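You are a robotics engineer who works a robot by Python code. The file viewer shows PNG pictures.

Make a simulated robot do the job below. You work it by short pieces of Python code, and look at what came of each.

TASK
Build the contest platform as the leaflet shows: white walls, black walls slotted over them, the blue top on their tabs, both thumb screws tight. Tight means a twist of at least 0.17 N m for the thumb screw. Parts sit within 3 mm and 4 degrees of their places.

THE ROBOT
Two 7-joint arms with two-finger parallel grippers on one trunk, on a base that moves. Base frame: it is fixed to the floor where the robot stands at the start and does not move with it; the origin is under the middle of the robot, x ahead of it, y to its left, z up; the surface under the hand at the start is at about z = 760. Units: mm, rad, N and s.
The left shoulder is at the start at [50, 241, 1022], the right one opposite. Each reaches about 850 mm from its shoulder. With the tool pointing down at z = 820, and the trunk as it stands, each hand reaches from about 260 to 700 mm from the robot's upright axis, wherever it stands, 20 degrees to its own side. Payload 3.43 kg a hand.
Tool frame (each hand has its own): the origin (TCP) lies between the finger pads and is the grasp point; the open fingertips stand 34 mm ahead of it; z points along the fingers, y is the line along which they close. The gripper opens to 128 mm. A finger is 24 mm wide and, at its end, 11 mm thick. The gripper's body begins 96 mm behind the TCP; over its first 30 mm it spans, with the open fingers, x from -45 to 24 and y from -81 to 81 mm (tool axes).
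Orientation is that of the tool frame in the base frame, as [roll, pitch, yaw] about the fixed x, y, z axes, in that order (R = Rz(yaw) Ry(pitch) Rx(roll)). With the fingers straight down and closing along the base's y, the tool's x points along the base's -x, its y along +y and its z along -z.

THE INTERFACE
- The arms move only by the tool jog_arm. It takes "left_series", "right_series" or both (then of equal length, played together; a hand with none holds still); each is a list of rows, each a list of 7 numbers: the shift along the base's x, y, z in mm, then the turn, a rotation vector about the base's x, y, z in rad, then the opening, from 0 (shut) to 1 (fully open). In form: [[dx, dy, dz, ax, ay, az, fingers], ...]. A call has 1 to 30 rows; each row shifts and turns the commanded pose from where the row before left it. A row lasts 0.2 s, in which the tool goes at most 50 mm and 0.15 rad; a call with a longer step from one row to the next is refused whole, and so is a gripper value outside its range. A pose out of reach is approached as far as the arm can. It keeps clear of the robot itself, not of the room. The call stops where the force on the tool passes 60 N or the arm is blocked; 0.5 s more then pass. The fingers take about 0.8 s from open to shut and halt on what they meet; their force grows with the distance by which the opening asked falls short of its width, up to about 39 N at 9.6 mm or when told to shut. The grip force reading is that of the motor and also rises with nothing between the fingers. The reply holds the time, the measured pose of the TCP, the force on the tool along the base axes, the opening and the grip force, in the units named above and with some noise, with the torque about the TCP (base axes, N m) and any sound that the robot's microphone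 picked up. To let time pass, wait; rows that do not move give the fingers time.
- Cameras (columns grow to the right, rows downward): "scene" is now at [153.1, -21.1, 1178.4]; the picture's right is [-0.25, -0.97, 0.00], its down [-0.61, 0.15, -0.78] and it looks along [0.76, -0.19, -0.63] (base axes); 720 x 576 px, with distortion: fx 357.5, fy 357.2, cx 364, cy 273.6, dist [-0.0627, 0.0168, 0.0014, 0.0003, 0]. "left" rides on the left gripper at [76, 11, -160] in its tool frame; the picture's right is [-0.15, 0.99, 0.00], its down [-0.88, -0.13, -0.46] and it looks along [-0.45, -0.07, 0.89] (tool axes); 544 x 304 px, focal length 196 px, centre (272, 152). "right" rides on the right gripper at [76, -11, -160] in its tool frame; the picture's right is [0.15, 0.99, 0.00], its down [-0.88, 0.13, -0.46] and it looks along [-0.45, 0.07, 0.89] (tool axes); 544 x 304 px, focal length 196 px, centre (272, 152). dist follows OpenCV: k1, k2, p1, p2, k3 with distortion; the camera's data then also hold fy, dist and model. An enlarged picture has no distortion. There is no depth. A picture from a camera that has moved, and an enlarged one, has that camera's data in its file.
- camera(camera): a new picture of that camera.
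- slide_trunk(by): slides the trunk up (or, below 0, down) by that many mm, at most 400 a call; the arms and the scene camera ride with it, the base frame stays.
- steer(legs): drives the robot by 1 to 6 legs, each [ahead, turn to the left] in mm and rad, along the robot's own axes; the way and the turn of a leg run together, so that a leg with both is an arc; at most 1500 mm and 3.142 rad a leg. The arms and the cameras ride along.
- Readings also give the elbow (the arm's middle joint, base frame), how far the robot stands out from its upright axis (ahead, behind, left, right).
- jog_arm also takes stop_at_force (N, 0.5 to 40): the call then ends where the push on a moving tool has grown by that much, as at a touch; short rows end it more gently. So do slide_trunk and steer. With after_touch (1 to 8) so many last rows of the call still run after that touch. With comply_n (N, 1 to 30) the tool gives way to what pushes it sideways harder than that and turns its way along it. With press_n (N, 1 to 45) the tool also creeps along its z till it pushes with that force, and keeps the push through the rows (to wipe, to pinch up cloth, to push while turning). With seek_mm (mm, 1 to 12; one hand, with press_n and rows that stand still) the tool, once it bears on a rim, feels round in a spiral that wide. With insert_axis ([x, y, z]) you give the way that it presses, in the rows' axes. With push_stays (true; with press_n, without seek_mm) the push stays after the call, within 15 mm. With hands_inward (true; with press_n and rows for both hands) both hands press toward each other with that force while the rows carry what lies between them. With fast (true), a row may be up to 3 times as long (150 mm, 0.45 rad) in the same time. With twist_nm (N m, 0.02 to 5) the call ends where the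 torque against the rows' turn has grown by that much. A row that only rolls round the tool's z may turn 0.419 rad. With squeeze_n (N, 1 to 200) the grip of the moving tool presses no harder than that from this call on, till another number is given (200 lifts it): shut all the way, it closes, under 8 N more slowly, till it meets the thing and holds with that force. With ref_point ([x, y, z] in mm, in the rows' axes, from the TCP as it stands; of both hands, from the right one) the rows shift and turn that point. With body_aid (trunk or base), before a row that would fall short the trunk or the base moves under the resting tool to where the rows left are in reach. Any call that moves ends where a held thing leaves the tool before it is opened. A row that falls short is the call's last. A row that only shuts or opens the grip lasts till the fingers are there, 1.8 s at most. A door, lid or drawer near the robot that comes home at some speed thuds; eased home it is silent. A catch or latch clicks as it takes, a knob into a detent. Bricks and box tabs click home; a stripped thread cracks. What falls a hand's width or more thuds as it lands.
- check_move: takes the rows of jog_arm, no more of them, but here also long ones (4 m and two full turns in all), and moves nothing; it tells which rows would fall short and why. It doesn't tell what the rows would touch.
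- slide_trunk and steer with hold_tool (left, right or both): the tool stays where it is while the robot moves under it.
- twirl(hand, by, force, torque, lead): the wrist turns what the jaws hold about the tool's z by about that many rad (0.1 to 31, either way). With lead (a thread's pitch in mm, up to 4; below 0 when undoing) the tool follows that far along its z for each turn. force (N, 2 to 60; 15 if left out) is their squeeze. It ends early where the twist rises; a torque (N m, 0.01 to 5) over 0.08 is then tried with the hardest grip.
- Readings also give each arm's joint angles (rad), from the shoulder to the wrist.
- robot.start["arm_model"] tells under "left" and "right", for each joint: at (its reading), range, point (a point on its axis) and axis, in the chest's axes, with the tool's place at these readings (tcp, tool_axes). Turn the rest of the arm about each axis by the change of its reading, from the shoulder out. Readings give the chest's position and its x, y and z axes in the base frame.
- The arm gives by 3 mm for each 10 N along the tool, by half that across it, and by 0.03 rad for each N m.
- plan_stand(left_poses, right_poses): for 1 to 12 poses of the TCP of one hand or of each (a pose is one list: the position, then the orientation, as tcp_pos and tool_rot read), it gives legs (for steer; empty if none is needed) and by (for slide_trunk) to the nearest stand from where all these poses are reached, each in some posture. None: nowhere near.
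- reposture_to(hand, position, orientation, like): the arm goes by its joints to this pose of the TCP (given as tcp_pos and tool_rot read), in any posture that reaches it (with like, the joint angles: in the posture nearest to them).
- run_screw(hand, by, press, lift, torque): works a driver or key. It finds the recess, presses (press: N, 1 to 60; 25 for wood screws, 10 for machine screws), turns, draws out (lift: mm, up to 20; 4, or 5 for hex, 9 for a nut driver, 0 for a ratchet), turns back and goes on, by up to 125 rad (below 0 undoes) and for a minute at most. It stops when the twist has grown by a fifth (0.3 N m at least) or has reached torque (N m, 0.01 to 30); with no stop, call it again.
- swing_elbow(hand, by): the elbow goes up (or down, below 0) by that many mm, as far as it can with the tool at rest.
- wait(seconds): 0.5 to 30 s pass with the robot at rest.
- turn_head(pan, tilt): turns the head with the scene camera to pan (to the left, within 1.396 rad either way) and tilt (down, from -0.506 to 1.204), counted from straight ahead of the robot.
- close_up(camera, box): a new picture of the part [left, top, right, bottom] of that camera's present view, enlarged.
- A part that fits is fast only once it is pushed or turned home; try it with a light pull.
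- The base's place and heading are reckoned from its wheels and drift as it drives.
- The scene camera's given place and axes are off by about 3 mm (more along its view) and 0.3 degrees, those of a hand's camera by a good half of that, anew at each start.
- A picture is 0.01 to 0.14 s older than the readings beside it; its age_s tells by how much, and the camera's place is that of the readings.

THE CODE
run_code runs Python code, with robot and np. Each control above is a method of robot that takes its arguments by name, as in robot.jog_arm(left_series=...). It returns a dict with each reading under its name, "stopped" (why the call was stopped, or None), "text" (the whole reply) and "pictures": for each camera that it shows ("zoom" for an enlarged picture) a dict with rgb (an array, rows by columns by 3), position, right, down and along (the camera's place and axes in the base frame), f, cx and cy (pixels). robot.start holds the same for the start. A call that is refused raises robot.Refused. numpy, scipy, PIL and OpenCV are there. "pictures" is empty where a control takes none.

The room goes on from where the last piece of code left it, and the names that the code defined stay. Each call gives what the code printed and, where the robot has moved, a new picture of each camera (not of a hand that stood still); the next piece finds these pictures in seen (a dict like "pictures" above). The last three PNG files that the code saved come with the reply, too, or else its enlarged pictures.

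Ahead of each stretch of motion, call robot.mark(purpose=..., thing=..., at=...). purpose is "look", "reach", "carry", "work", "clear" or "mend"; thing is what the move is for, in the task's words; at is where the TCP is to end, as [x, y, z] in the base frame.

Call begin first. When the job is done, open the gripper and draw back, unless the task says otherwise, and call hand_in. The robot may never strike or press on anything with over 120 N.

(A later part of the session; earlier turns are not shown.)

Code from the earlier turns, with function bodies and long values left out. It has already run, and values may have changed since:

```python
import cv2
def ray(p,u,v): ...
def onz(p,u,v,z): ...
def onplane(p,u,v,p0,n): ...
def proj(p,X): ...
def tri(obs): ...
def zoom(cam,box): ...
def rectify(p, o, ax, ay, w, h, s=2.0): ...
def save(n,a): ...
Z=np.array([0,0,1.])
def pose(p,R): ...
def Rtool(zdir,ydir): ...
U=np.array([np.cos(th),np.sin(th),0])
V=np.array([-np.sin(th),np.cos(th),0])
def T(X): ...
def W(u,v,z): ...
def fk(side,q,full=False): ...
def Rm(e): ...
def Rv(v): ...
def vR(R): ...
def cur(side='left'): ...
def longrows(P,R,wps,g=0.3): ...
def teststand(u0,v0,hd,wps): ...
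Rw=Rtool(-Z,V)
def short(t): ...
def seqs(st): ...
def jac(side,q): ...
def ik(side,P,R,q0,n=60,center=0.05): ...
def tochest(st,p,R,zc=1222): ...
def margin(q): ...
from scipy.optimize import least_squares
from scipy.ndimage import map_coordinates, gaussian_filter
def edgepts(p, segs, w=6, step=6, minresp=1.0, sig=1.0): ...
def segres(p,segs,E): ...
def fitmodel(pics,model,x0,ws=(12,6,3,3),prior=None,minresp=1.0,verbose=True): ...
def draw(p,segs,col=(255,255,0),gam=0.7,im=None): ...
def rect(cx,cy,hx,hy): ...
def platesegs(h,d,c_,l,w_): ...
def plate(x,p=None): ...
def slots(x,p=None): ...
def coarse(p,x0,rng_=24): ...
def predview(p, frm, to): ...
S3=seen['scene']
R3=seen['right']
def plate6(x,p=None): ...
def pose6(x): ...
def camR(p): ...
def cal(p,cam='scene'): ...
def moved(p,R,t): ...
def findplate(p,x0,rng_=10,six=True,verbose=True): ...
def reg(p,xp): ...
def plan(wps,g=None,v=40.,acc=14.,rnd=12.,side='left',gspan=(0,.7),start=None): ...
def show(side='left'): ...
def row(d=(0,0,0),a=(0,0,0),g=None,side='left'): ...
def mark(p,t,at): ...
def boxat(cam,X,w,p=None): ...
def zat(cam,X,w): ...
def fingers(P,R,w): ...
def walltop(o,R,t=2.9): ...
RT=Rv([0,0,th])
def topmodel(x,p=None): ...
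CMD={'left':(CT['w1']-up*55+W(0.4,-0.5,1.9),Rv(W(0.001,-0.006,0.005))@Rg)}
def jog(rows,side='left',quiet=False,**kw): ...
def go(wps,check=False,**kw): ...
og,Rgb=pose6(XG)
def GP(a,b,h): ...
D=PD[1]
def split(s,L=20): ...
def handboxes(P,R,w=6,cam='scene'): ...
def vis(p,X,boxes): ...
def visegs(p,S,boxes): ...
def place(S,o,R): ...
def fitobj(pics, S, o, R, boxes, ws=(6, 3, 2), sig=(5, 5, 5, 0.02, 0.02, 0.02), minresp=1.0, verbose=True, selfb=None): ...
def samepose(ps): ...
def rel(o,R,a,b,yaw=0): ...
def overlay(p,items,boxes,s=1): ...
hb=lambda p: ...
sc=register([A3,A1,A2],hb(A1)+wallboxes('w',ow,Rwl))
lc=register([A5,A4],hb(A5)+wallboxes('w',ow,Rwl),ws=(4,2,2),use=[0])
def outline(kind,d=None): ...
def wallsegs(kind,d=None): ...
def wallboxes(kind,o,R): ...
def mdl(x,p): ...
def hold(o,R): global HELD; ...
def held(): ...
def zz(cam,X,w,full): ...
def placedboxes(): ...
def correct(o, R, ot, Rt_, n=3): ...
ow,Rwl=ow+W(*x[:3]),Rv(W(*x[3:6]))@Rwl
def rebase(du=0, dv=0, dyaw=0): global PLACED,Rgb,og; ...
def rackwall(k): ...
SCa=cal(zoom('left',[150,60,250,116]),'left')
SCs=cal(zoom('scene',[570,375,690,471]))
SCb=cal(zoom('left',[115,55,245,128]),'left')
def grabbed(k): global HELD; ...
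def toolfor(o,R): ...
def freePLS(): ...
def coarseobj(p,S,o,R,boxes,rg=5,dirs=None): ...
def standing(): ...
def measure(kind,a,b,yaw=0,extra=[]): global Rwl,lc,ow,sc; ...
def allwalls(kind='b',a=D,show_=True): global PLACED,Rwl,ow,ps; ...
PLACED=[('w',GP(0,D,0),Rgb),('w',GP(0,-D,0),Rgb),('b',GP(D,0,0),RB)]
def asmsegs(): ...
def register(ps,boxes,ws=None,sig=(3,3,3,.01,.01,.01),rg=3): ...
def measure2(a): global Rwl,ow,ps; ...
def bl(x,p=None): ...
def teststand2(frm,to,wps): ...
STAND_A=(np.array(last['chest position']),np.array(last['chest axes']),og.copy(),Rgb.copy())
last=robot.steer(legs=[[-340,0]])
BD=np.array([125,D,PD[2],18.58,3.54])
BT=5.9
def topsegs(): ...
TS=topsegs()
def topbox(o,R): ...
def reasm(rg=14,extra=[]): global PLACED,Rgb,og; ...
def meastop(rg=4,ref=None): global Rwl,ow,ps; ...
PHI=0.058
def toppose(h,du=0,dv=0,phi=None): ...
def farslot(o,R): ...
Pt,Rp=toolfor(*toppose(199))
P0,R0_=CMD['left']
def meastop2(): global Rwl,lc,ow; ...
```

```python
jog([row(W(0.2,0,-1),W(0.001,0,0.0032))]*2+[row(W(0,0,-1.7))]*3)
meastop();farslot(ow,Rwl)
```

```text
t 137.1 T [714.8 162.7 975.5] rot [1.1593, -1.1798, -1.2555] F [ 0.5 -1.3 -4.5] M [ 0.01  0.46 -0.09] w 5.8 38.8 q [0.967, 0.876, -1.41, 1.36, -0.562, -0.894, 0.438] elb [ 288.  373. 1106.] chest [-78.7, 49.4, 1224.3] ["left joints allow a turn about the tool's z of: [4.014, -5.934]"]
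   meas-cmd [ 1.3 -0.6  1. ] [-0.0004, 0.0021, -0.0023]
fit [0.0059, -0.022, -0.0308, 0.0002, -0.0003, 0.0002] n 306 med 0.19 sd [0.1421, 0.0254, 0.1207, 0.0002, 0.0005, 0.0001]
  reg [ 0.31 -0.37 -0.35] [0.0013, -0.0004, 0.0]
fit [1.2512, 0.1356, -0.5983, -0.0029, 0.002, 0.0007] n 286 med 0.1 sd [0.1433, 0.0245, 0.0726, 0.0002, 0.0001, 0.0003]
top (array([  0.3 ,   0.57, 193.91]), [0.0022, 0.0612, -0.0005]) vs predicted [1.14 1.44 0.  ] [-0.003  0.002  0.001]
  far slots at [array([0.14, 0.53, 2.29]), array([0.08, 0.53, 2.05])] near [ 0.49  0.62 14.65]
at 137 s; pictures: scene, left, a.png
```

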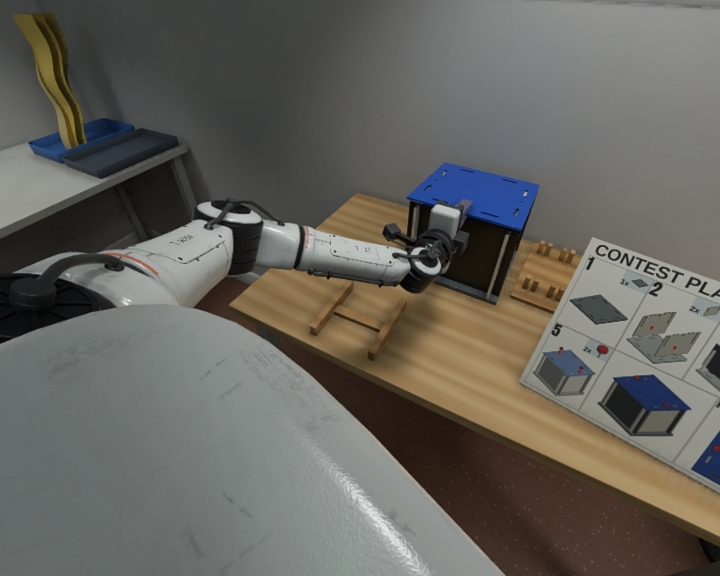

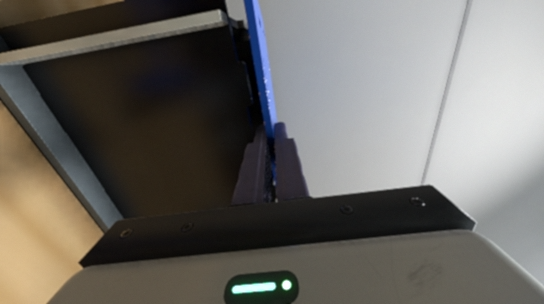

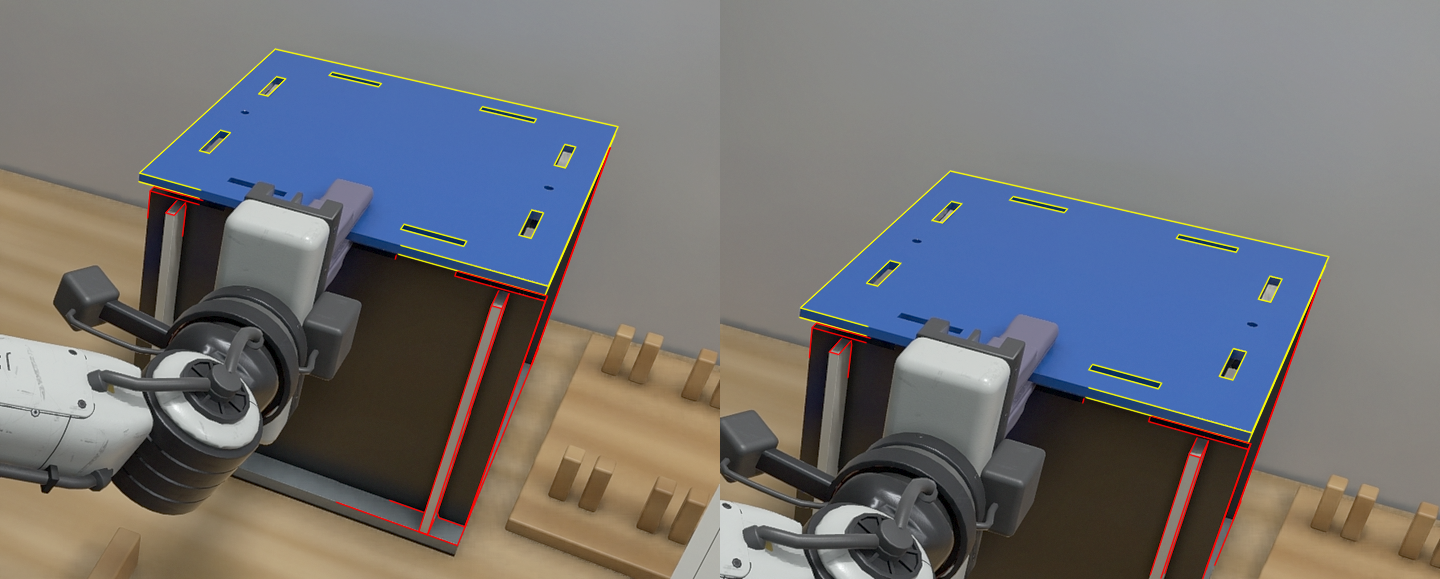

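```python
jog([row(W(0,-0.4,1),W(0,0.011,0)),row(g=0.105),row(g=0.105),row(g=0.105)])
jog([row(W(-5.4,0.1,0.3))]*5,stop_at_force=8)
hold(ow,Rwl);meastop();farslot(ow,Rwl)
```

```text
t 138.4 T [714.5 163.2 976.6] rot [1.1548, -1.1717, -1.2568] F [ 0.9  0.2 -2.6] M [-0.02 -0.04 -0.02] w 14.2 0.3 q [0.97, 0.878, -1.408, 1.365, -0.543, -0.895, 0.422] elb [ 288.  370. 1108.] chest [-79.0, 49.5, 1224.3] ["left joints allow a turn about the tool's z of: [4.014, -5.76]"]
   meas-cmd [1.  0.3 1.1] [-0.0002, -0.0009, 0.0007]
t 139.9 T [685.9 164.2 978.3] rot [1.1536, -1.1704, -1.2592] F [ 2.3 -0.5 -2.8] M [-0.04  0.06 -0.01] w 14.3 1.6 q [0.937, 0.937, -1.403, 1.506, -0.534, -0.972, 0.394] elb [ 278.  386. 1108.] chest [-78.9, 49.5, 1224.3] ["left joints allow a turn about the tool's z of: [3.84, -5.585]"]
   meas-cmd [-0.6  0.8  1.3] [0.0008, 0.0011, -0.0003]
fit [0.2469, 0.0591, -0.0425, 0.0016, 0.0001, 0.0006] n 260 med 0.27 sd [0.2816, 0.036, 0.244, 0.0003, 0.0008, 0.0002]
  reg [ 0.39 -0.3  -0.27] [0.002, -0.0002, 0.0003]
fit [0.9316, -0.1013, 0.3043, -0.0044, -0.0105, 0.0014] n 276 med 0.11 sd [0.1448, 0.0242, 0.0737, 0.0002, 0.0001, 0.0003]
top (array([ -1.21,   0.47, 191.82]), [-0.0019, 0.0506, 0.0008]) vs predicted [-1.51 -0.07 -2.08] [-0.004 -0.011  0.001]
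  far slots at [array([-1.38,  0.55,  1.06]), array([-1.29,  0.55,  1.27])] near [-1.08  0.4  11.48]
at 140 s; pictures: scene, left, a.png
```

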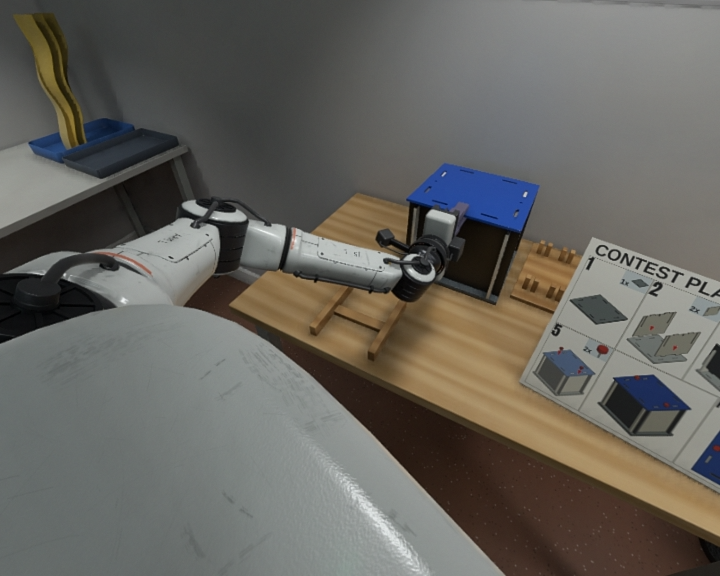

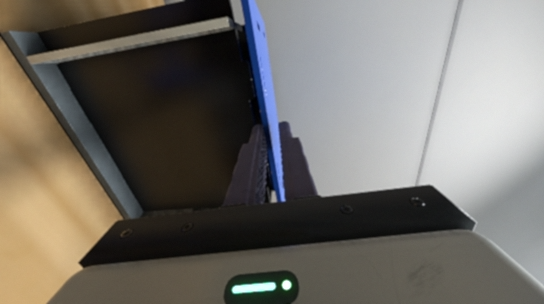

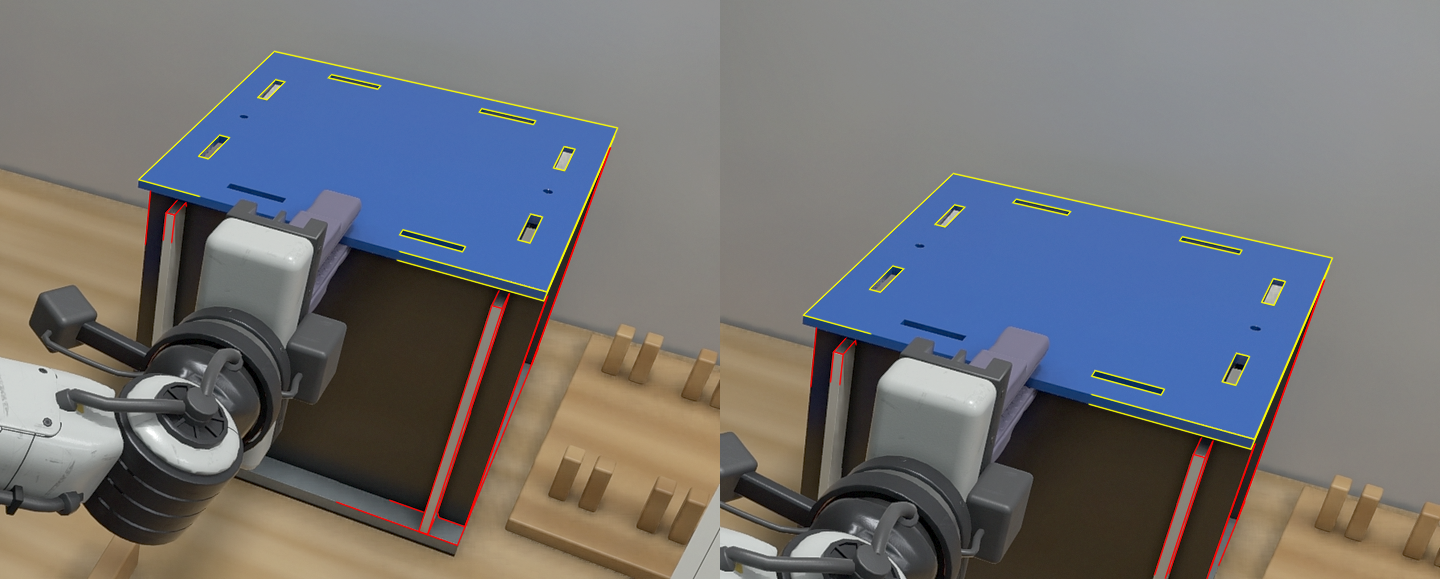

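```python
jog([row(W(0.8,0,-2))]*3+[row(W(0,0,-2.5))]*4,stop_at_force=8)
hold(GP(0,0,185.5),Rgb);meastop();farslot(ow,Rwl)
fl=robot.camera(camera='left')['pictures']['left'];fs=robot.camera(camera='scene')['pictures']['scene']
save('b.png',(255*(zz('scene',GP(0,0,185),135,fs)['rgb']/255.)**.7).astype(np.uint8))
save('c.png',cv2.resize((255*(zz('left',GP(-D,75,185),130,fl)['rgb']/255.)**.6).astype(np.uint8),None,fx=1.6,fy=1.6))
```

```text
t 142.4 T [689.4 164.3 960.6] rot [1.1555, -1.1712, -1.2575] F [0.  0.2 1.1] M [-0.02 -0.02  0.02] w 13.9 0.1 q [0.911, 0.899, -1.405, 1.438, -0.581, -0.958, 0.442] elb [ 280.  379. 1098.] chest [-79.2, 49.5, 1224.3] ["left joints allow a turn about the tool's z of: [4.014, -5.76]"]
   meas-cmd [ 0.5  0.9 -0.4] [0.0008, -0.0009, 0.0007]
fit [1.0562, 0.025, -0.8294, 0.0008, 0.0, 0.0001] n 275 med 0.28 sd [0.3049, 0.0352, 0.2609, 0.0003, 0.0008, 0.0002]
  reg [ 1.28 -0.3  -1.13] [0.0016, -0.0, -0.0001]
fit [-0.859, -0.2418, 0.3348, -0.0009, 0.001, 0.0019] n 300 med 0.13 sd [0.1412, 0.023, 0.0738, 0.0002, 0.0001, 0.0003]
top (array([ -0.62,  -0.13, 186.13]), [-0.0009, 0.001, 0.0019]) vs predicted [-0.63 -0.11  0.63] [-0.001  0.001  0.002]
  far slots at [array([-0.73,  0.07,  0.48]), array([-0.52,  0.07,  0.59])] near [-0.62 -0.33  0.73]
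at 142 s; pictures: scene, left, a.png, b.png, c.png
```

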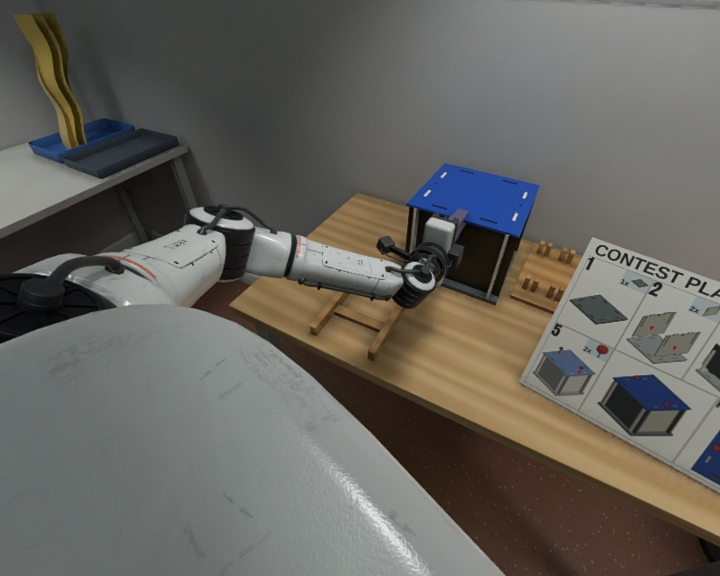

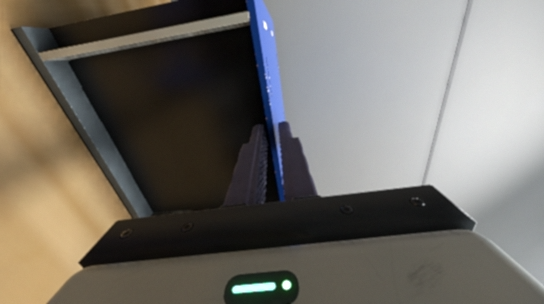

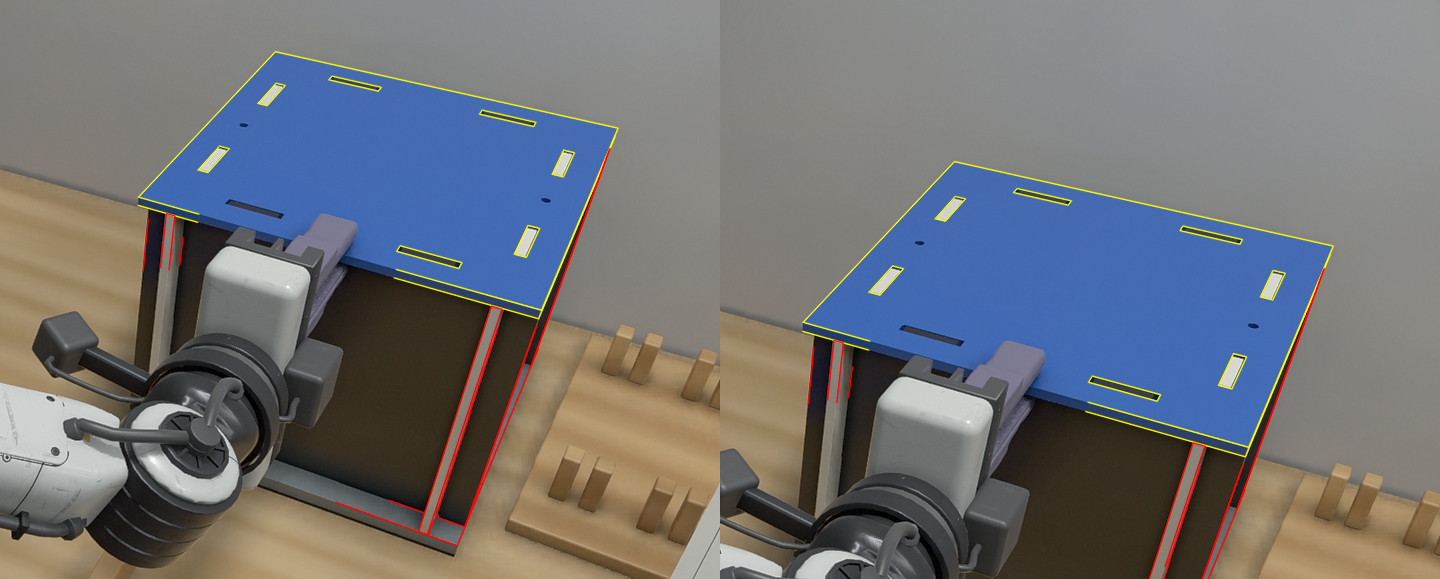

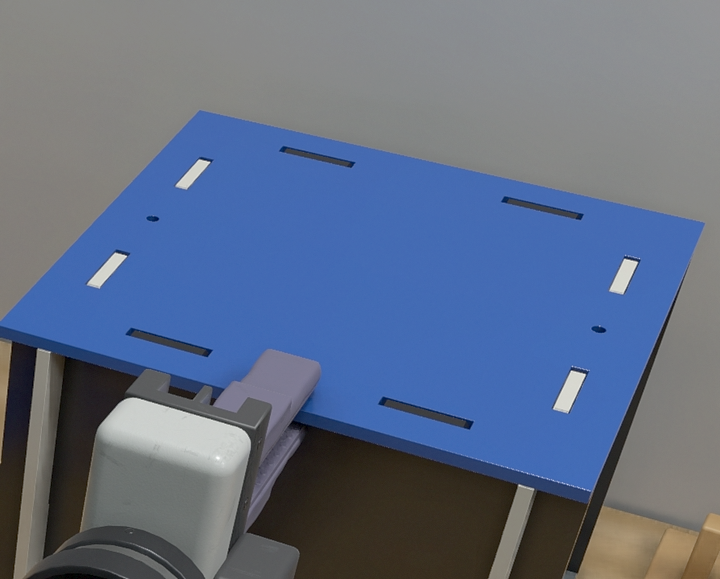

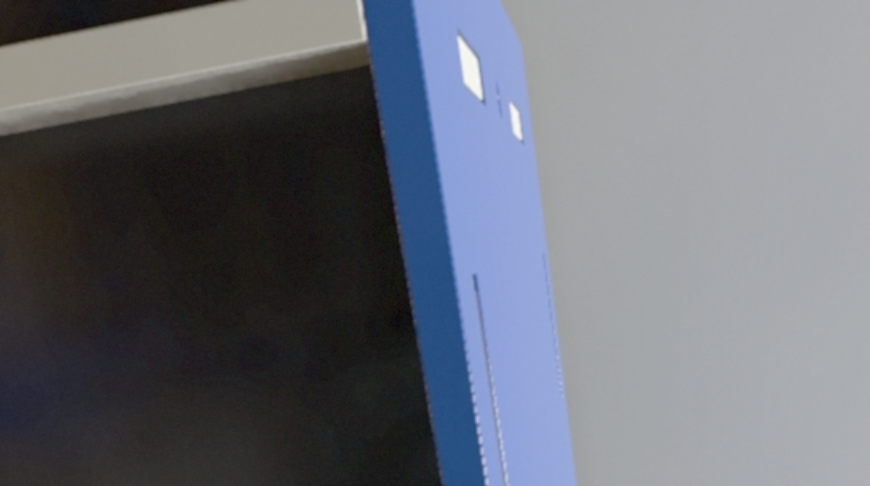

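```python
def redmask(p):
    a=p['rgb'].astype(float);return gaussian_filter((a[...,0]-a[...,1])/(a[...,0]+a[...,1]+10),.7)>0.33
def redcont(p,X):
    m=redmask(p).astype(np.uint8);cs,_=cv2.findContours(m,cv2.RETR_EXTERNAL,cv2.CHAIN_APPROX_NONE);q=proj(p,X)[0]
    cs=[c[:,0].astype(float) for c in cs if len(c)>40];return min(cs,key=lambda c:np.linalg.norm(c.mean(0)-q))
ANG=np.linspace(0,2*np.pi,48,endpoint=False);DIRS=np.stack([np.cos(ANG),np.sin(ANG)],1)
def headpts(c,r_,h,ph,ch=1.0):
    a=ph+np.arange(12)*np.pi/6;e=np.outer(np.cos(a),U)+np.outer(np.sin(a),V)
    return np.vstack([c+e*(r_-ch),c+e*r_-Z*ch,c+e*r_-Z*(h-ch),c+e*(r_-ch)-Z*h])
def fithead(pics,x0,masks=None,fix=None):
    sup=[(redcont(p,W(*x0[:3]))@DIRS.T).max(0)+.5 for p in pics];best=None
    for ph in np.arange(4)*np.pi/24:
        f=lambda x:np.concatenate([((proj(p,headpts(W(*x[:3]),*x[3:]))@DIRS.T).max(0)-s)*(1 if masks is None or masks[i] is None else masks[i]) for i,(p,s) in enumerate(zip(pics,sup))]+[[(x[k]-x0[k])*w for k,w in (fix or {}).items()]])
        s=least_squares(f,np.r_[x0[:5],ph],loss='soft_l1',f_scale=.5)
        if best is None or s.cost<best.cost:best=s
    print(best.x.round(2),np.abs(best.fun).mean().round(2));return best.x
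mk=(DIRS@np.array([-0.5,0.87])<-0.1)*1.
SX=[fithead([SCa,SCb,SCs],np.array([812,v,800,12.5,10.]),[None,None,mk]) for v in(-303,-372)]
for n,a,b in (('blk',(432,59),(951-544,108)),('blk2',(470,208),(995-544,254)),('blk3',(40,146),(553-544,198))): print(n,T(tri([(SCa,*a),(SCb,*b)])[0]))
print('blk far',T(tri([(SCa,470,208),(SCb,451,254),(SCs,54,110)])[0]))
S3c=cal(S3);print('leaflet top',T(onz(S3c,473,345,1026)),T(onz(S3c,719,479,1026)))
# map stand A's reckoning to the present one
DA=Rgb@STAND_A[3].T
def fromA(X): return og+DA@(X-STAND_A[2])
print('screws now',[T(fromA(W(*x[:3]))) for x in SX],'stand A now',T(fromA(STAND_A[0])),'chest',T(np.array(last['chest position'])),last['robot x, y, heading'])
fs=cal(robot.camera(camera='scene')['pictures']['scene']);p=zz('scene',W(400,-50,760),400,fs)
im=rectify(p,W(440,300,760),-V,-U,700,80,1.6)
for c0 in range(0,1100,100): cv2.line(im,(c0,64),(c0+15,64),(255,255,0),1)
save('a.png',im)
save('b.png',zoom('scene',[540,325,640,405])['rgb'])
```

```text
[ 823.01 -301.96  803.73   11.83    7.72    2.61] 0.81
[ 822.61 -371.37  804.83   11.62   11.07    1.02] 0.89
blk [ 797.074 -262.906  804.751]
blk2 [ 845.109 -265.215  799.991]
blk3 [ 797.762 -403.359  791.935]
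blk far [ 848.714 -269.269  782.1  ]
leaflet top [ 656.014  -72.53  1026.   ] [ 616.368 -318.783 1026.   ]
screws now [array([ 824.675, -304.606,  804.039]), array([ 823.82 , -374.009,  805.177])] stand A now [ 227.137 -102.138 1224.925] chest [ -91.877   16.776 1224.3  ] [-78.8, 53.2, -0.744]
at 142 s; pictures: a.png, b.png
```

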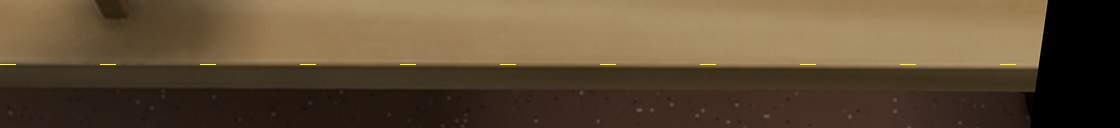

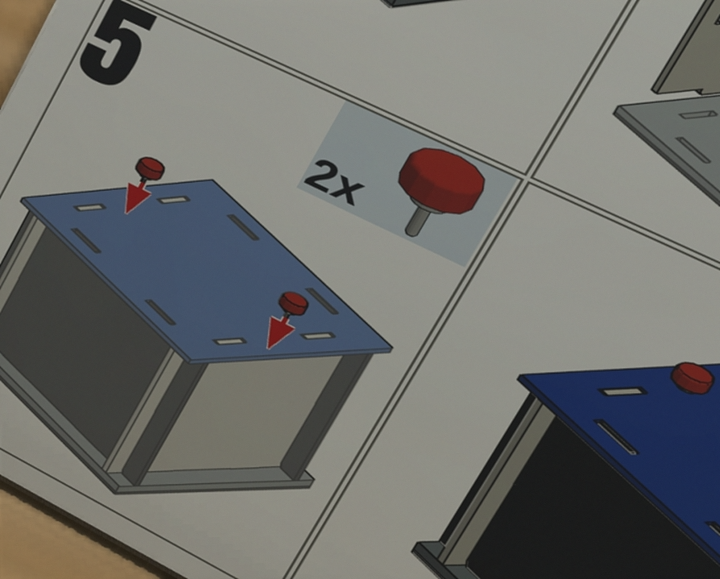

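```python
fr=robot.camera(camera='right')['pictures']['right']
print('cabinet',T(onz(R3,191,91,0)),T(onz(R3,218,160,0)),T(onz(fr,212,190,0)))
P,R=CMD['left'];Rs=Rv(Z*0.245)@Rw
wps=[(P-R[:,2]*45,R),(W(516,-23,1120),Rs)]
frm=(-92,17,-0.366);to=(215,-268,-0.36);d=W(307,-285,0)
print(short(teststand2(frm,to,[(wps[0][0]+d,R),(W(824,-305,1120),Rs),(W(824,-305,822),Rs),(W(824,-305,1050),Rs),(W(834,263,1050),Rv(Z*.7)@Rw),(W(834,263,995),Rv(Z*.7)@Rw),(W(824,-374,1050),Rs),(W(828,-378,822),Rs)])))
mark('clear','blue top',wps[-1][0])
go(wps,g=0.33,gspan=(0.1,0.7),check=True,rnd=8)
```

```text
cabinet [  428.589 -1171.952     0.   ] [  992.325 -1172.01     -0.   ] [  946.696 -1218.745     0.   ]
ok
t 147.4 T [ 515.5  -23.1 1118.8] rot [0.0001, 0.0041, 0.2454] F [-0.1  0.6  0.2] M [ 0.01 -0.02 -0.01] w 41.6 0.1 q [1.597, 0.351, -1.117, 1.025, 1.344, -1.977, 1.248] elb [ 352.  201. 1239.] chest [-79.1, 49.5, 1223.8] ["left joints allow a turn about the tool's z of: [4.189, -1.745]"]
   meas-cmd [-0.5 -0.1 -1.2] [-0.0004, 0.004, 0.0004]
at 147 s; pictures: scene, left
```

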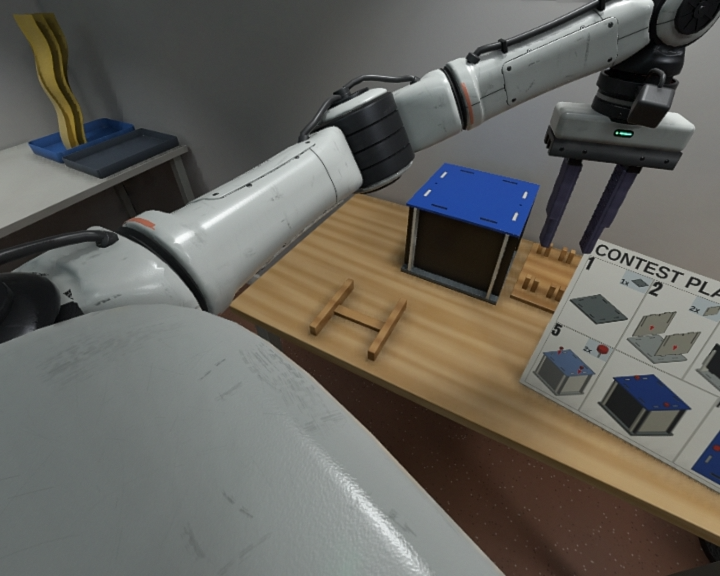

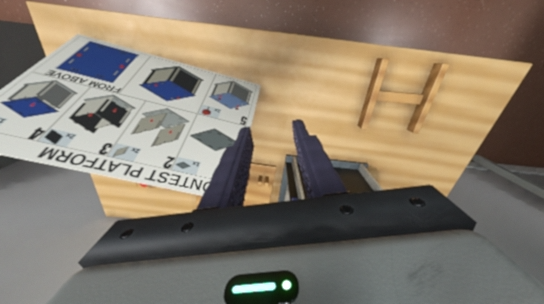

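```python
mark('reach','thumb screw',W(824,-305,825))
last=robot.steer(legs=[[0,-0.55],[240,0],[119,0.556]]);show();print(last['robot x, y, heading'],T(np.array(last['chest position'])))
CMD['left']=cur()
```

```text
t 152.6 T [ 762.4 -262.1 1118.9] rot [0.0026, 0.0004, 0.2774] F [-0.4  1.   0.4] M [ 0.01  0.   -0.02] w 41.6 0.1 q [1.597, 0.349, -1.115, 1.028, 1.34, -1.979, 1.255] elb [ 596.  -43. 1241.] chest [57.0, -277.2, 1224.4] []
[55.4, -274.6, -0.72] [ 155.28  -236.594 1224.4  ]
at 153 s; pictures: scene, right, left
```

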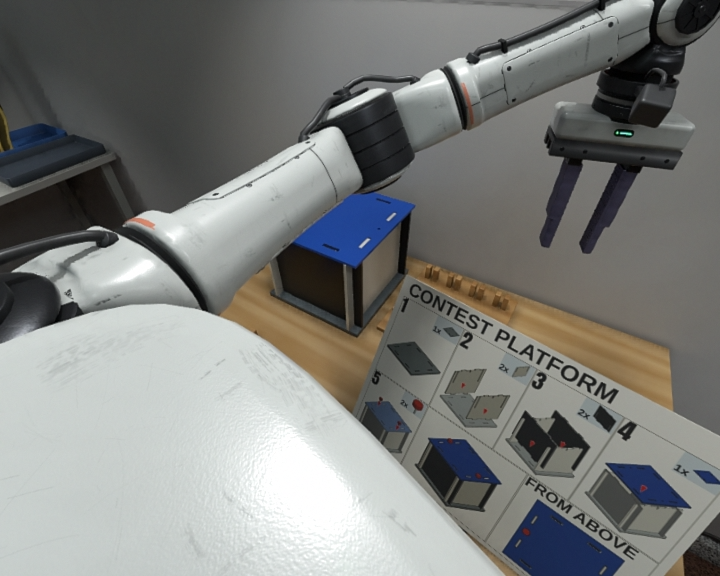

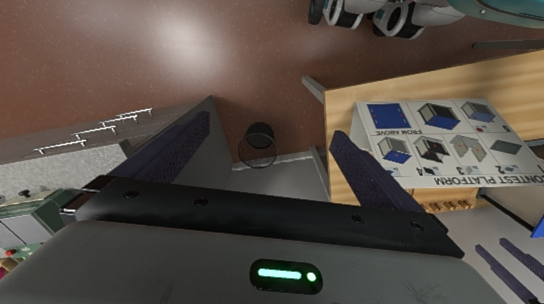

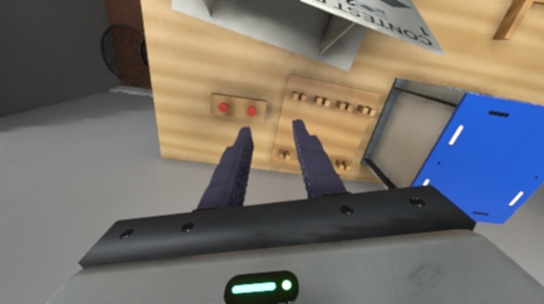

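```python
_asm=asmsegs
def asmsegs(): return np.vstack([_asm(),TS+[0,0,185.5]])
def placedboxes(): return [b for k,o,R in PLACED for b in wallboxes(k,o,R)]+topbox(GP(0,0,185.5),Rgb)
def armboxes(side='left'):
    P,R,pts,axs=fk(side,last[side+'_joint angles'],True);A=np.array(last['chest axes']).T;pts=pts@A.T+last['chest position'];out=[]
    for a,b in((pts[1],pts[3]),(pts[3],pts[5])):
        L=np.linalg.norm(b-a);out.append((a,Rtool(b-a,Z),np.array([-55,-55,-50]),np.array([55,55,L+50])))
    return out
def reasm(rg=14,yaws=(0,)):
    global og,Rgb,PLACED
    P,R=cur();fs=robot.camera(camera='scene')['pictures']['scene'];p=zz('scene',GP(0,0,95),215,fs)
    S=asmsegs();bx=handboxes(P,R,last['left_gripper_width'])+armboxes();pb_=placedboxes()
    sb=lambda o,Rn:[(o+Rn@Rgb.T@(a-og),Rn@Rgb.T@r_,lo,hi) for a,r_,lo,hi in pb_]
    o=coarseobj(p,S,og,Rgb,bx+pb_,rg)
    o,Rn=fitobj([p],S,o,Rgb,bx,ws=(5,4,3,2,2),sig=(3,3,1,.002,.002,.02),selfb=sb)
    Dm=Rn@Rgb.T;PLACED=[(k,o+Dm@(a-og),Dm@b) for k,a,b in PLACED];og,Rgb=o,Rn
    print('base',T(og).round(2),T(vR(Rgb@RT.T)).round(4).tolist())
    save('a.png',overlay(p,[(place(asmsegs(),og,Rgb),(255,255,0))],bx+placedboxes()))
    return p
p=reasm(20)
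DA=Rgb@STAND_A[3].T
print('screws now',[T(fromA(W(*x[:3]))) for x in SX],'stand A now',T(fromA(STAND_A[0])),'chest',T(np.array(last['chest position'])),'chest in A',T(STAND_A[2]+DA.T@(np.array(last['chest position'])-og)),vR(DA))
```

```text
fit [0.6045, 0.0532, 0.0289, 0.0006, -0.0006, -0.0034] n 294 med 0.21 sd [0.143, 0.0725, 0.1775, 0.0002, 0.0004, 0.0002]
base [831.59 160.96 772.56] [0.0002, -0.0002, -0.0251]
screws now [array([ 822.857, -304.946,  803.766]), array([ 821.762, -374.346,  804.86 ])] stand A now [ 225.765 -100.688 1224.422] chest [ 155.28  -236.594 1224.4  ] chest in A [ 155.163 -240.247 1224.957] [-0.    -0.001 -0.01 ]
at 153 s; pictures: a.png
```

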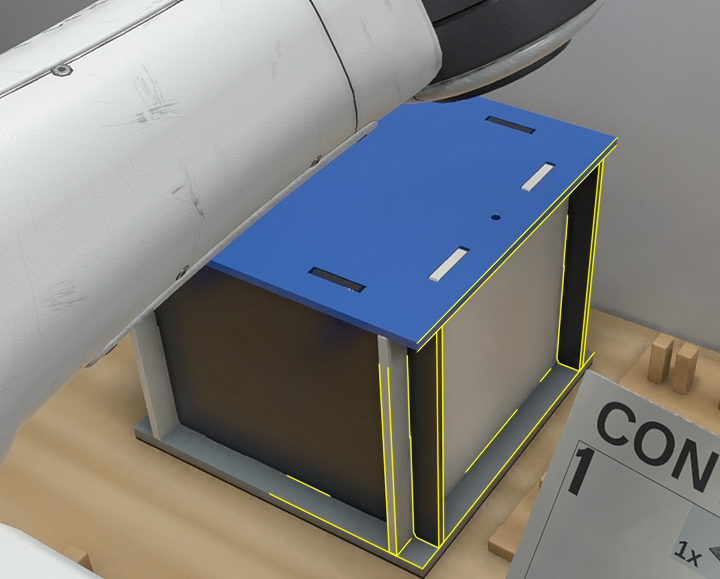

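```python
last=robot.steer(legs=[[64,-0.03]]);show();print(last['robot x, y, heading'],T(np.array(last['chest position'])))
CMD['left']=cur()
p=reasm(8)
DA=Rgb@STAND_A[3].T
SP=[fromA(W(*x[:3])) for x in SX];print([T(s) for s in SP],'chest in A',T(STAND_A[2]+DA.T@(np.array(last['chest position'])-og)))
fl=robot.camera(camera='left')['pictures']['left'];SC1=zz('left',(SP[0]+SP[1])/2,92,fl)
print([T(W(*fithead([SC1],np.r_[T(s)[:2],804,11.8,10],fix={2:30,4:3})[:3])) for s in SP])
Rs=Rv(Z*0.235)@Rw;Rh=Rv(Z*.7)@Rw
print(short(robot.check_move(left_series=longrows(*cur(),[(SP[0]+Z*18,Rs),(SP[0]+Z*240,Rs),(GP(3,D+3,270),Rh),(GP(3,D+3,220),Rh),(SP[1]+Z*240,Rs),(SP[1]+W(3,-3,16),Rs)]))['text']))
```

```text
t 153.9 T [ 821.8 -300.5 1118.4] rot [0.0025, 0.0013, 0.2474] F [-1.1  0.  -0.2] M [ 0.03  0.04 -0.01] w 41.6 0.2 q [1.597, 0.349, -1.115, 1.028, 1.34, -1.979, 1.255] elb [ 660.  -80. 1241.] chest [103.4, -319.0, 1223.8] []
[105.0, -316.4, -0.75] [ 213.831 -258.319 1223.8  ]
fit [-0.3163, -0.1902, 0.2266, -0.0001, -0.0005, 0.0002] n 169 med 0.18 sd [0.1638, 0.0992, 0.209, 0.0004, 0.0005, 0.0003]
base [830.88 160.77 772.79] [0.0002, -0.0007, -0.0249]
[array([ 822.213, -305.135,  804.021]), array([ 821.131, -374.536,  805.119])] chest in A [ 214.782 -261.101 1224.349]
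[ 823.44 -306.88  804.     11.69    9.97    0.01] 0.21
[ 822.46 -376.44  804.     11.63    9.96   -0.02] 0.23
[array([ 823.441, -306.877,  804.   ]), array([ 822.459, -376.442,  804.   ])]
ok
at 154 s; pictures: scene, right, left, a.png
```

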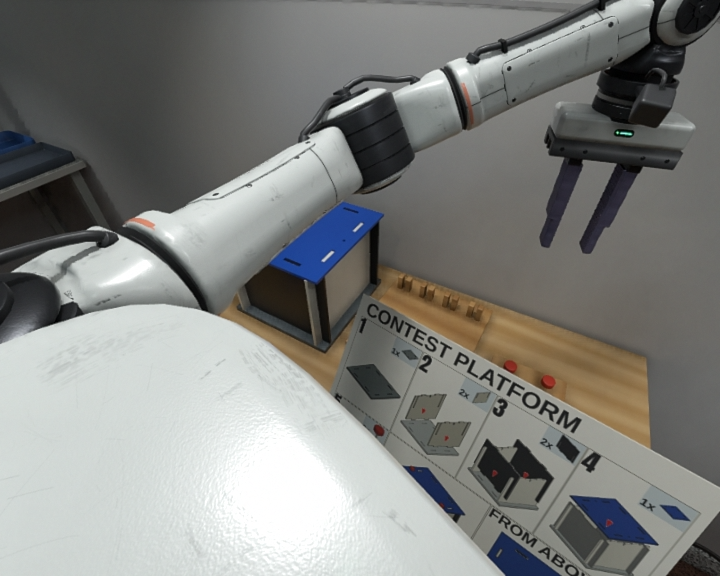

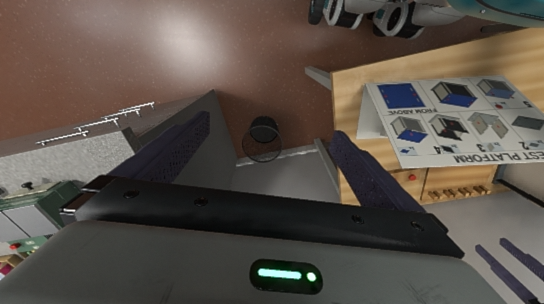

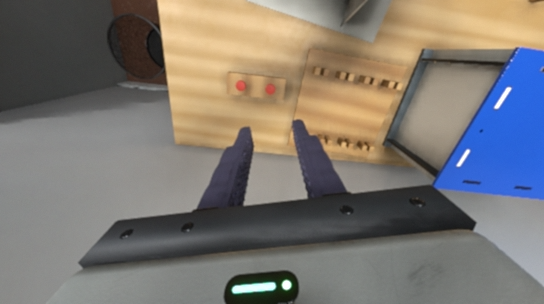

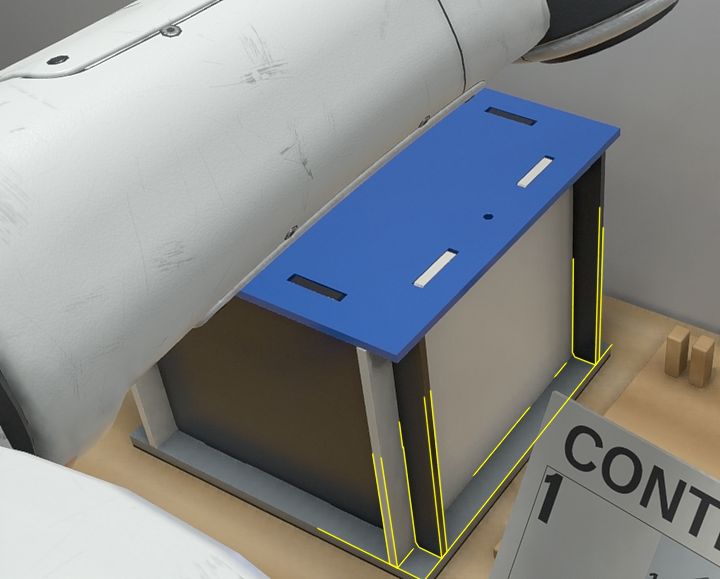

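```python
fs=robot.camera(camera='scene')['pictures']['scene'];SC2=zz('scene',(SP[0]+SP[1])/2,120,fs)
SP=[W(823,-306,804),W(822,-375.5,804)]
go([(SP[0]+Z*50,Rs)],v=32,acc=8)
fl=robot.camera(camera='left')['pictures']['left'];SC3=zz('left',(SP[0]+SP[1])/2,150,fl)
xs=[fithead([SC2,SC3],np.r_[T(s),11.8,10]) for s in SP]
save('a.png',SC2['rgb']);save('b.png',cv2.resize(SC3['rgb'],None,fx=2,fy=2))
```

```text
t 157.0 T [ 823.4 -307.3  854.4] rot [-0.0018, 0.0018, 0.2374] F [-0.8 -1.2 -0.3] M [ 0.01 -0.03 -0.02] w 41.6 0.1 q [1.216, 0.361, -1.342, 0.993, 1.243, -1.47, 1.22] elb [ 644.  -68. 1126.] chest [103.2, -318.8, 1224.2] ["left joints allow a turn about the tool's z of: [4.189, -1.745]"]
   meas-cmd [ 0.4 -1.3  0.4] [-0.002, 0.0016, 0.0024]
[ 823.73 -305.    802.9    11.72   11.26    0.  ] 0.88
[ 822.41 -374.55  804.54   11.44   13.16   -0.  ] 0.91
at 157 s; pictures: scene, left, a.png, b.png
```

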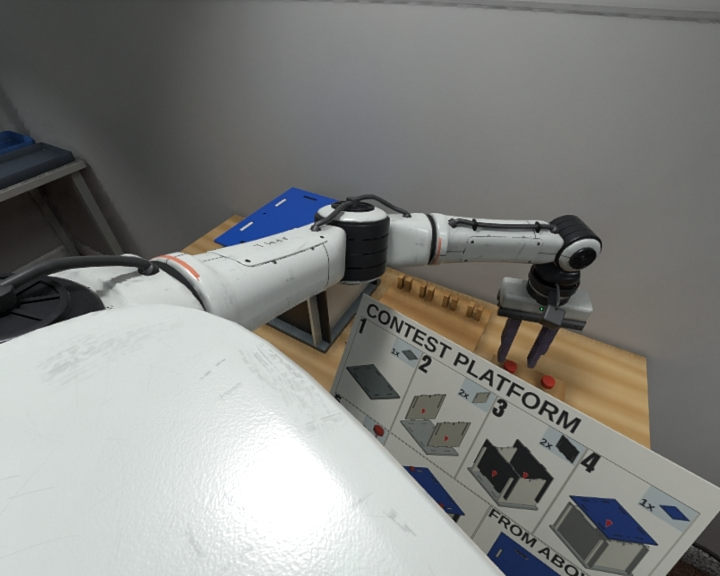

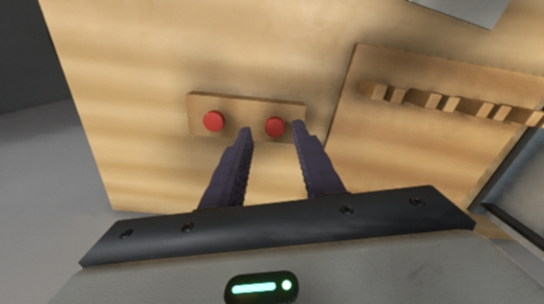

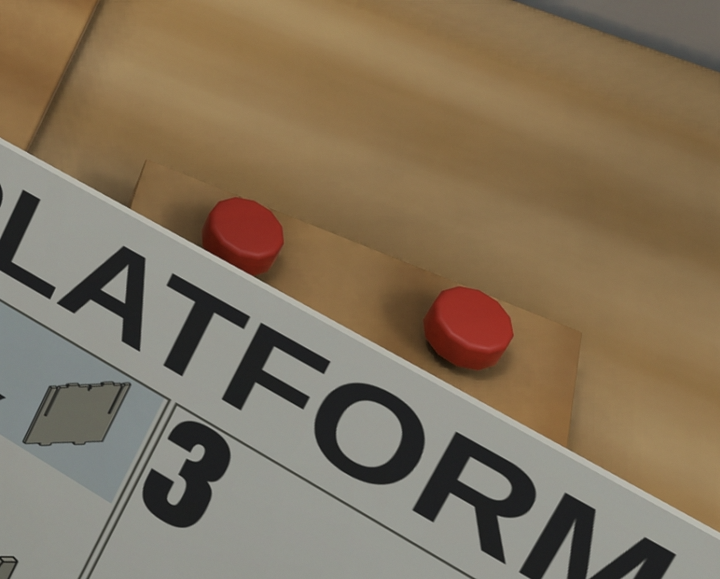

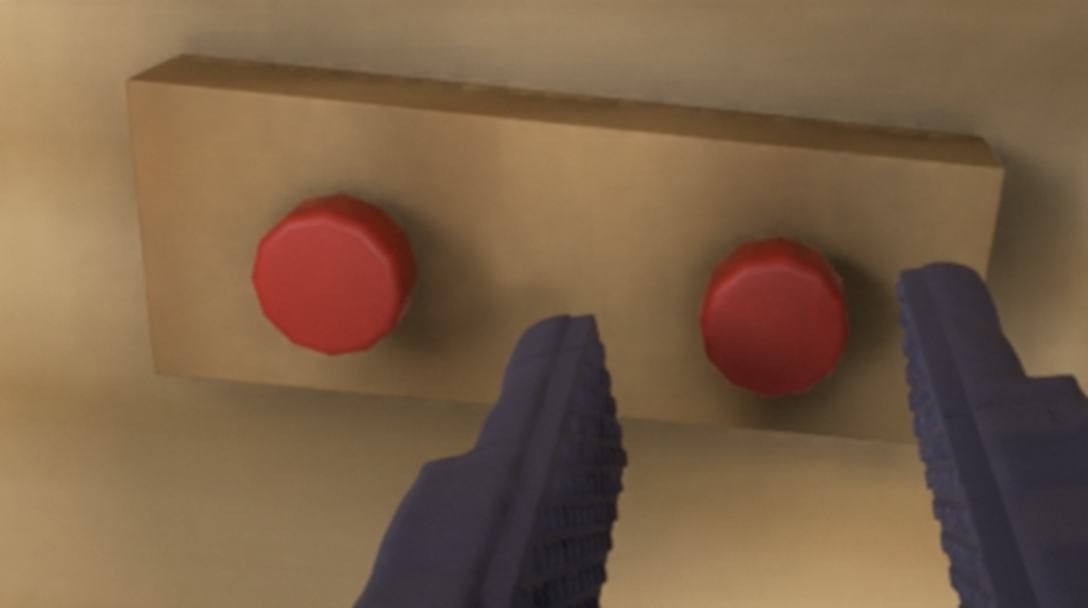

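```python
go([(W(822.9,-304.3,826.8),Rs)],v=14,acc=7)
jog([row(g=0.0)]*2,squeeze_n=20)
P0,R0_=CMD['left']
mark('carry','thumb screw',GP(0,D,191.4+50))
Rh=Rv(Z*.75)@Rw
go([(P0+Z*45,R0_),(W(825,-230,1010),Rv(Z*.3)@Rw),(W(828,-60,1060),Rv(Z*.45)@Rw),(GP(0,D-40,191.4+90),Rh),(GP(0,D,191.4+72),Rh)],check=True,v=40,acc=7,rnd=12)
```

```text
t 158.2 T [ 823.2 -305.8  829.8] rot [-0.0018, 0.0018, 0.2374] F [-0.4  0.6  0. ] M [0.01 0.   0.  ] w 41.6 0.0 q [1.178, 0.344, -1.346, 0.949, 1.222, -1.424, 1.199] elb [ 639.  -73. 1116.] chest [103.2, -318.8, 1224.2] ["left joints allow a turn about the tool's z of: [4.189, -1.92]"]
   meas-cmd [ 0.3 -1.5  3. ] [-0.002, 0.0016, 0.0024]
t 159.7 T [ 823.7 -305.4  828.8] rot [-0.0016, -0.0002, 0.2394] F [-0.   0.1  0.7] M [0.03 0.01 0.01] w 21.7 20.0 q [1.178, 0.347, -1.346, 0.955, 1.222, -1.424, 1.201] elb [ 638.  -75. 1112.] chest [103.2, -318.8, 1224.2] ["left joints allow a turn about the tool's z of: [4.189, -1.92]"]
   meas-cmd [ 0.8 -1.1  2. ] [-0.0015, -0.0004, 0.0044]
t 165.4 T [ 832.2  263.5 1037.5] rot [0.0028, 0.0, 0.7496] F [-0.2 -0.3  0.4] M [-0.02 -0.01  0.01] w 21.7 18.7 q [1.433, 1.309, -1.11, 0.778, 1.306, -1.772, 0.555] elb [ 545.  187. 1218.] chest [103.3, -318.7, 1222.7] ["left joints allow a turn about the tool's z of: [3.491, -2.443]"]
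   meas-cmd [-1.   0.8  1.3] [0.0026, 0.001, -0.0004]
at 165 s; pictures: scene, left
```

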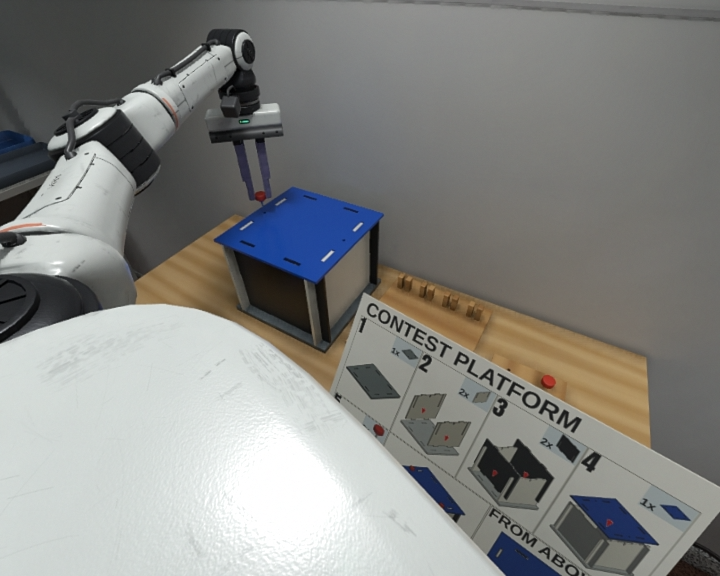

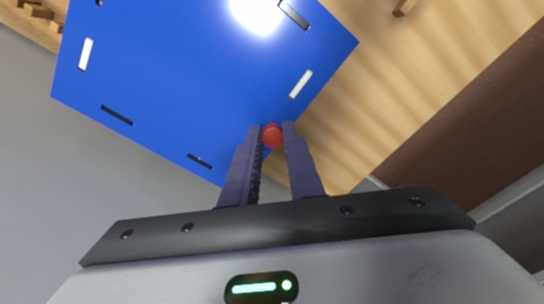

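```python
TSt=split([((*a,BT),(*b,BT)) for a,b in platesegs(*BD)],40)
OT,RTP=GP(0,0,185.5),Rgb.copy()
def regtop(ps,boxes):
    ps=samepose(ps)
    o=coarseobj(ps[0],TS,OT,RTP,boxes+topbox(OT,RTP),4)
    S=np.vstack([TS[:24],TS[-24:]])
    o,R=fitobj(ps,S,o,RTP,boxes,ws=(4,3,2),sig=(3,3,1.,.003,.003,.01),selfb=topbox,verbose=False)
    print('  reg',T(o-OT).round(2),T(vR(R@RTP.T)).round(4).tolist())
    Dm=RTP@R.T;return [moved(p,Dm,OT-Dm@o) for p in ps]
def hole(s): return OT+RTP@[0,s*D,BT]
def circ(c,r_,n=16):
    a=np.arange(n+1)*2*np.pi/n;P=c+r_*(np.outer(np.cos(a),U)+np.outer(np.sin(a),V));return np.stack([P[:-1],P[1:]],1)
def crop(p,X,w,h,s):
    u,v=proj(p,X)[0];u0=int(max(0,u-w/2));v0=int(max(0,v-h/2));q={k:x for k,x in p.items() if k!='_g'}
    q['rgb']=cv2.resize(p['rgb'][v0:v0+h,u0:u0+w],None,fx=s,fy=s,interpolation=cv2.INTER_CUBIC);q['f']=p['f']*s;q['cx']=(p['cx']-u0+.5)*s-.5;q['cy']=(p['cy']-v0+.5)*s-.5;return q
def meas_screw(s):
    global sc,lc,HC,cq
    P,R=cur();fs=robot.camera(camera='scene')['pictures']['scene'];fl=robot.camera(camera='left')['pictures']['left']
    c0=P+R@[0,0,25];w=last['left_gripper_width']
    sc=regtop([zz('scene',OT,180,fs),zz('scene',hole(s)+Z*15,120,fs)],handboxes(P,R,w))
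    lc=regtop([zz('left',P+R@[0,0,60],420,fl),zz('left',c0,110,fl)],handboxes(P,R,w,'left'))
    x=fithead([sc[1],lc[1]],np.r_[T(c0),11.6,12],fix={4:1});HC=W(*x[:3])
    print('head top vs hole',T(HC-hole(s)).round(2),'in tool',(R.T@(HC-P)).round(2))
    cq=crop(sc[1],(HC+hole(s))/2,180,180,4)
    it=[(circ(hole(s),2.7),(255,255,0)),(np.array([[HC,HC-Z*35]]),(0,255,0))]
    save('a.png',np.hstack([(255*(cq['rgb']/255.)**.7).astype(np.uint8),overlay(cq,it,[])]))
    save('b.png',np.hstack([overlay(p,it+[(place(TS,OT,RTP),(255,255,0))],topbox(OT,RTP),1.3) for p in lc]))
meas_screw(1)
```

```text
reg [ 1.33  0.76 -0.86] [-0.0006, 0.0015, -0.0002]
  reg [ 1.78 -0.3   0.25] [0.0, -0.0001, -0.0006]
[ 833.3   264.57 1011.02   11.6    12.16   -0.02] 0.75
head top vs hole [ 0.01  1.84 46.81] in tool [-1.49 -0.06 26.48]
at 165 s; pictures: a.png, b.png
```

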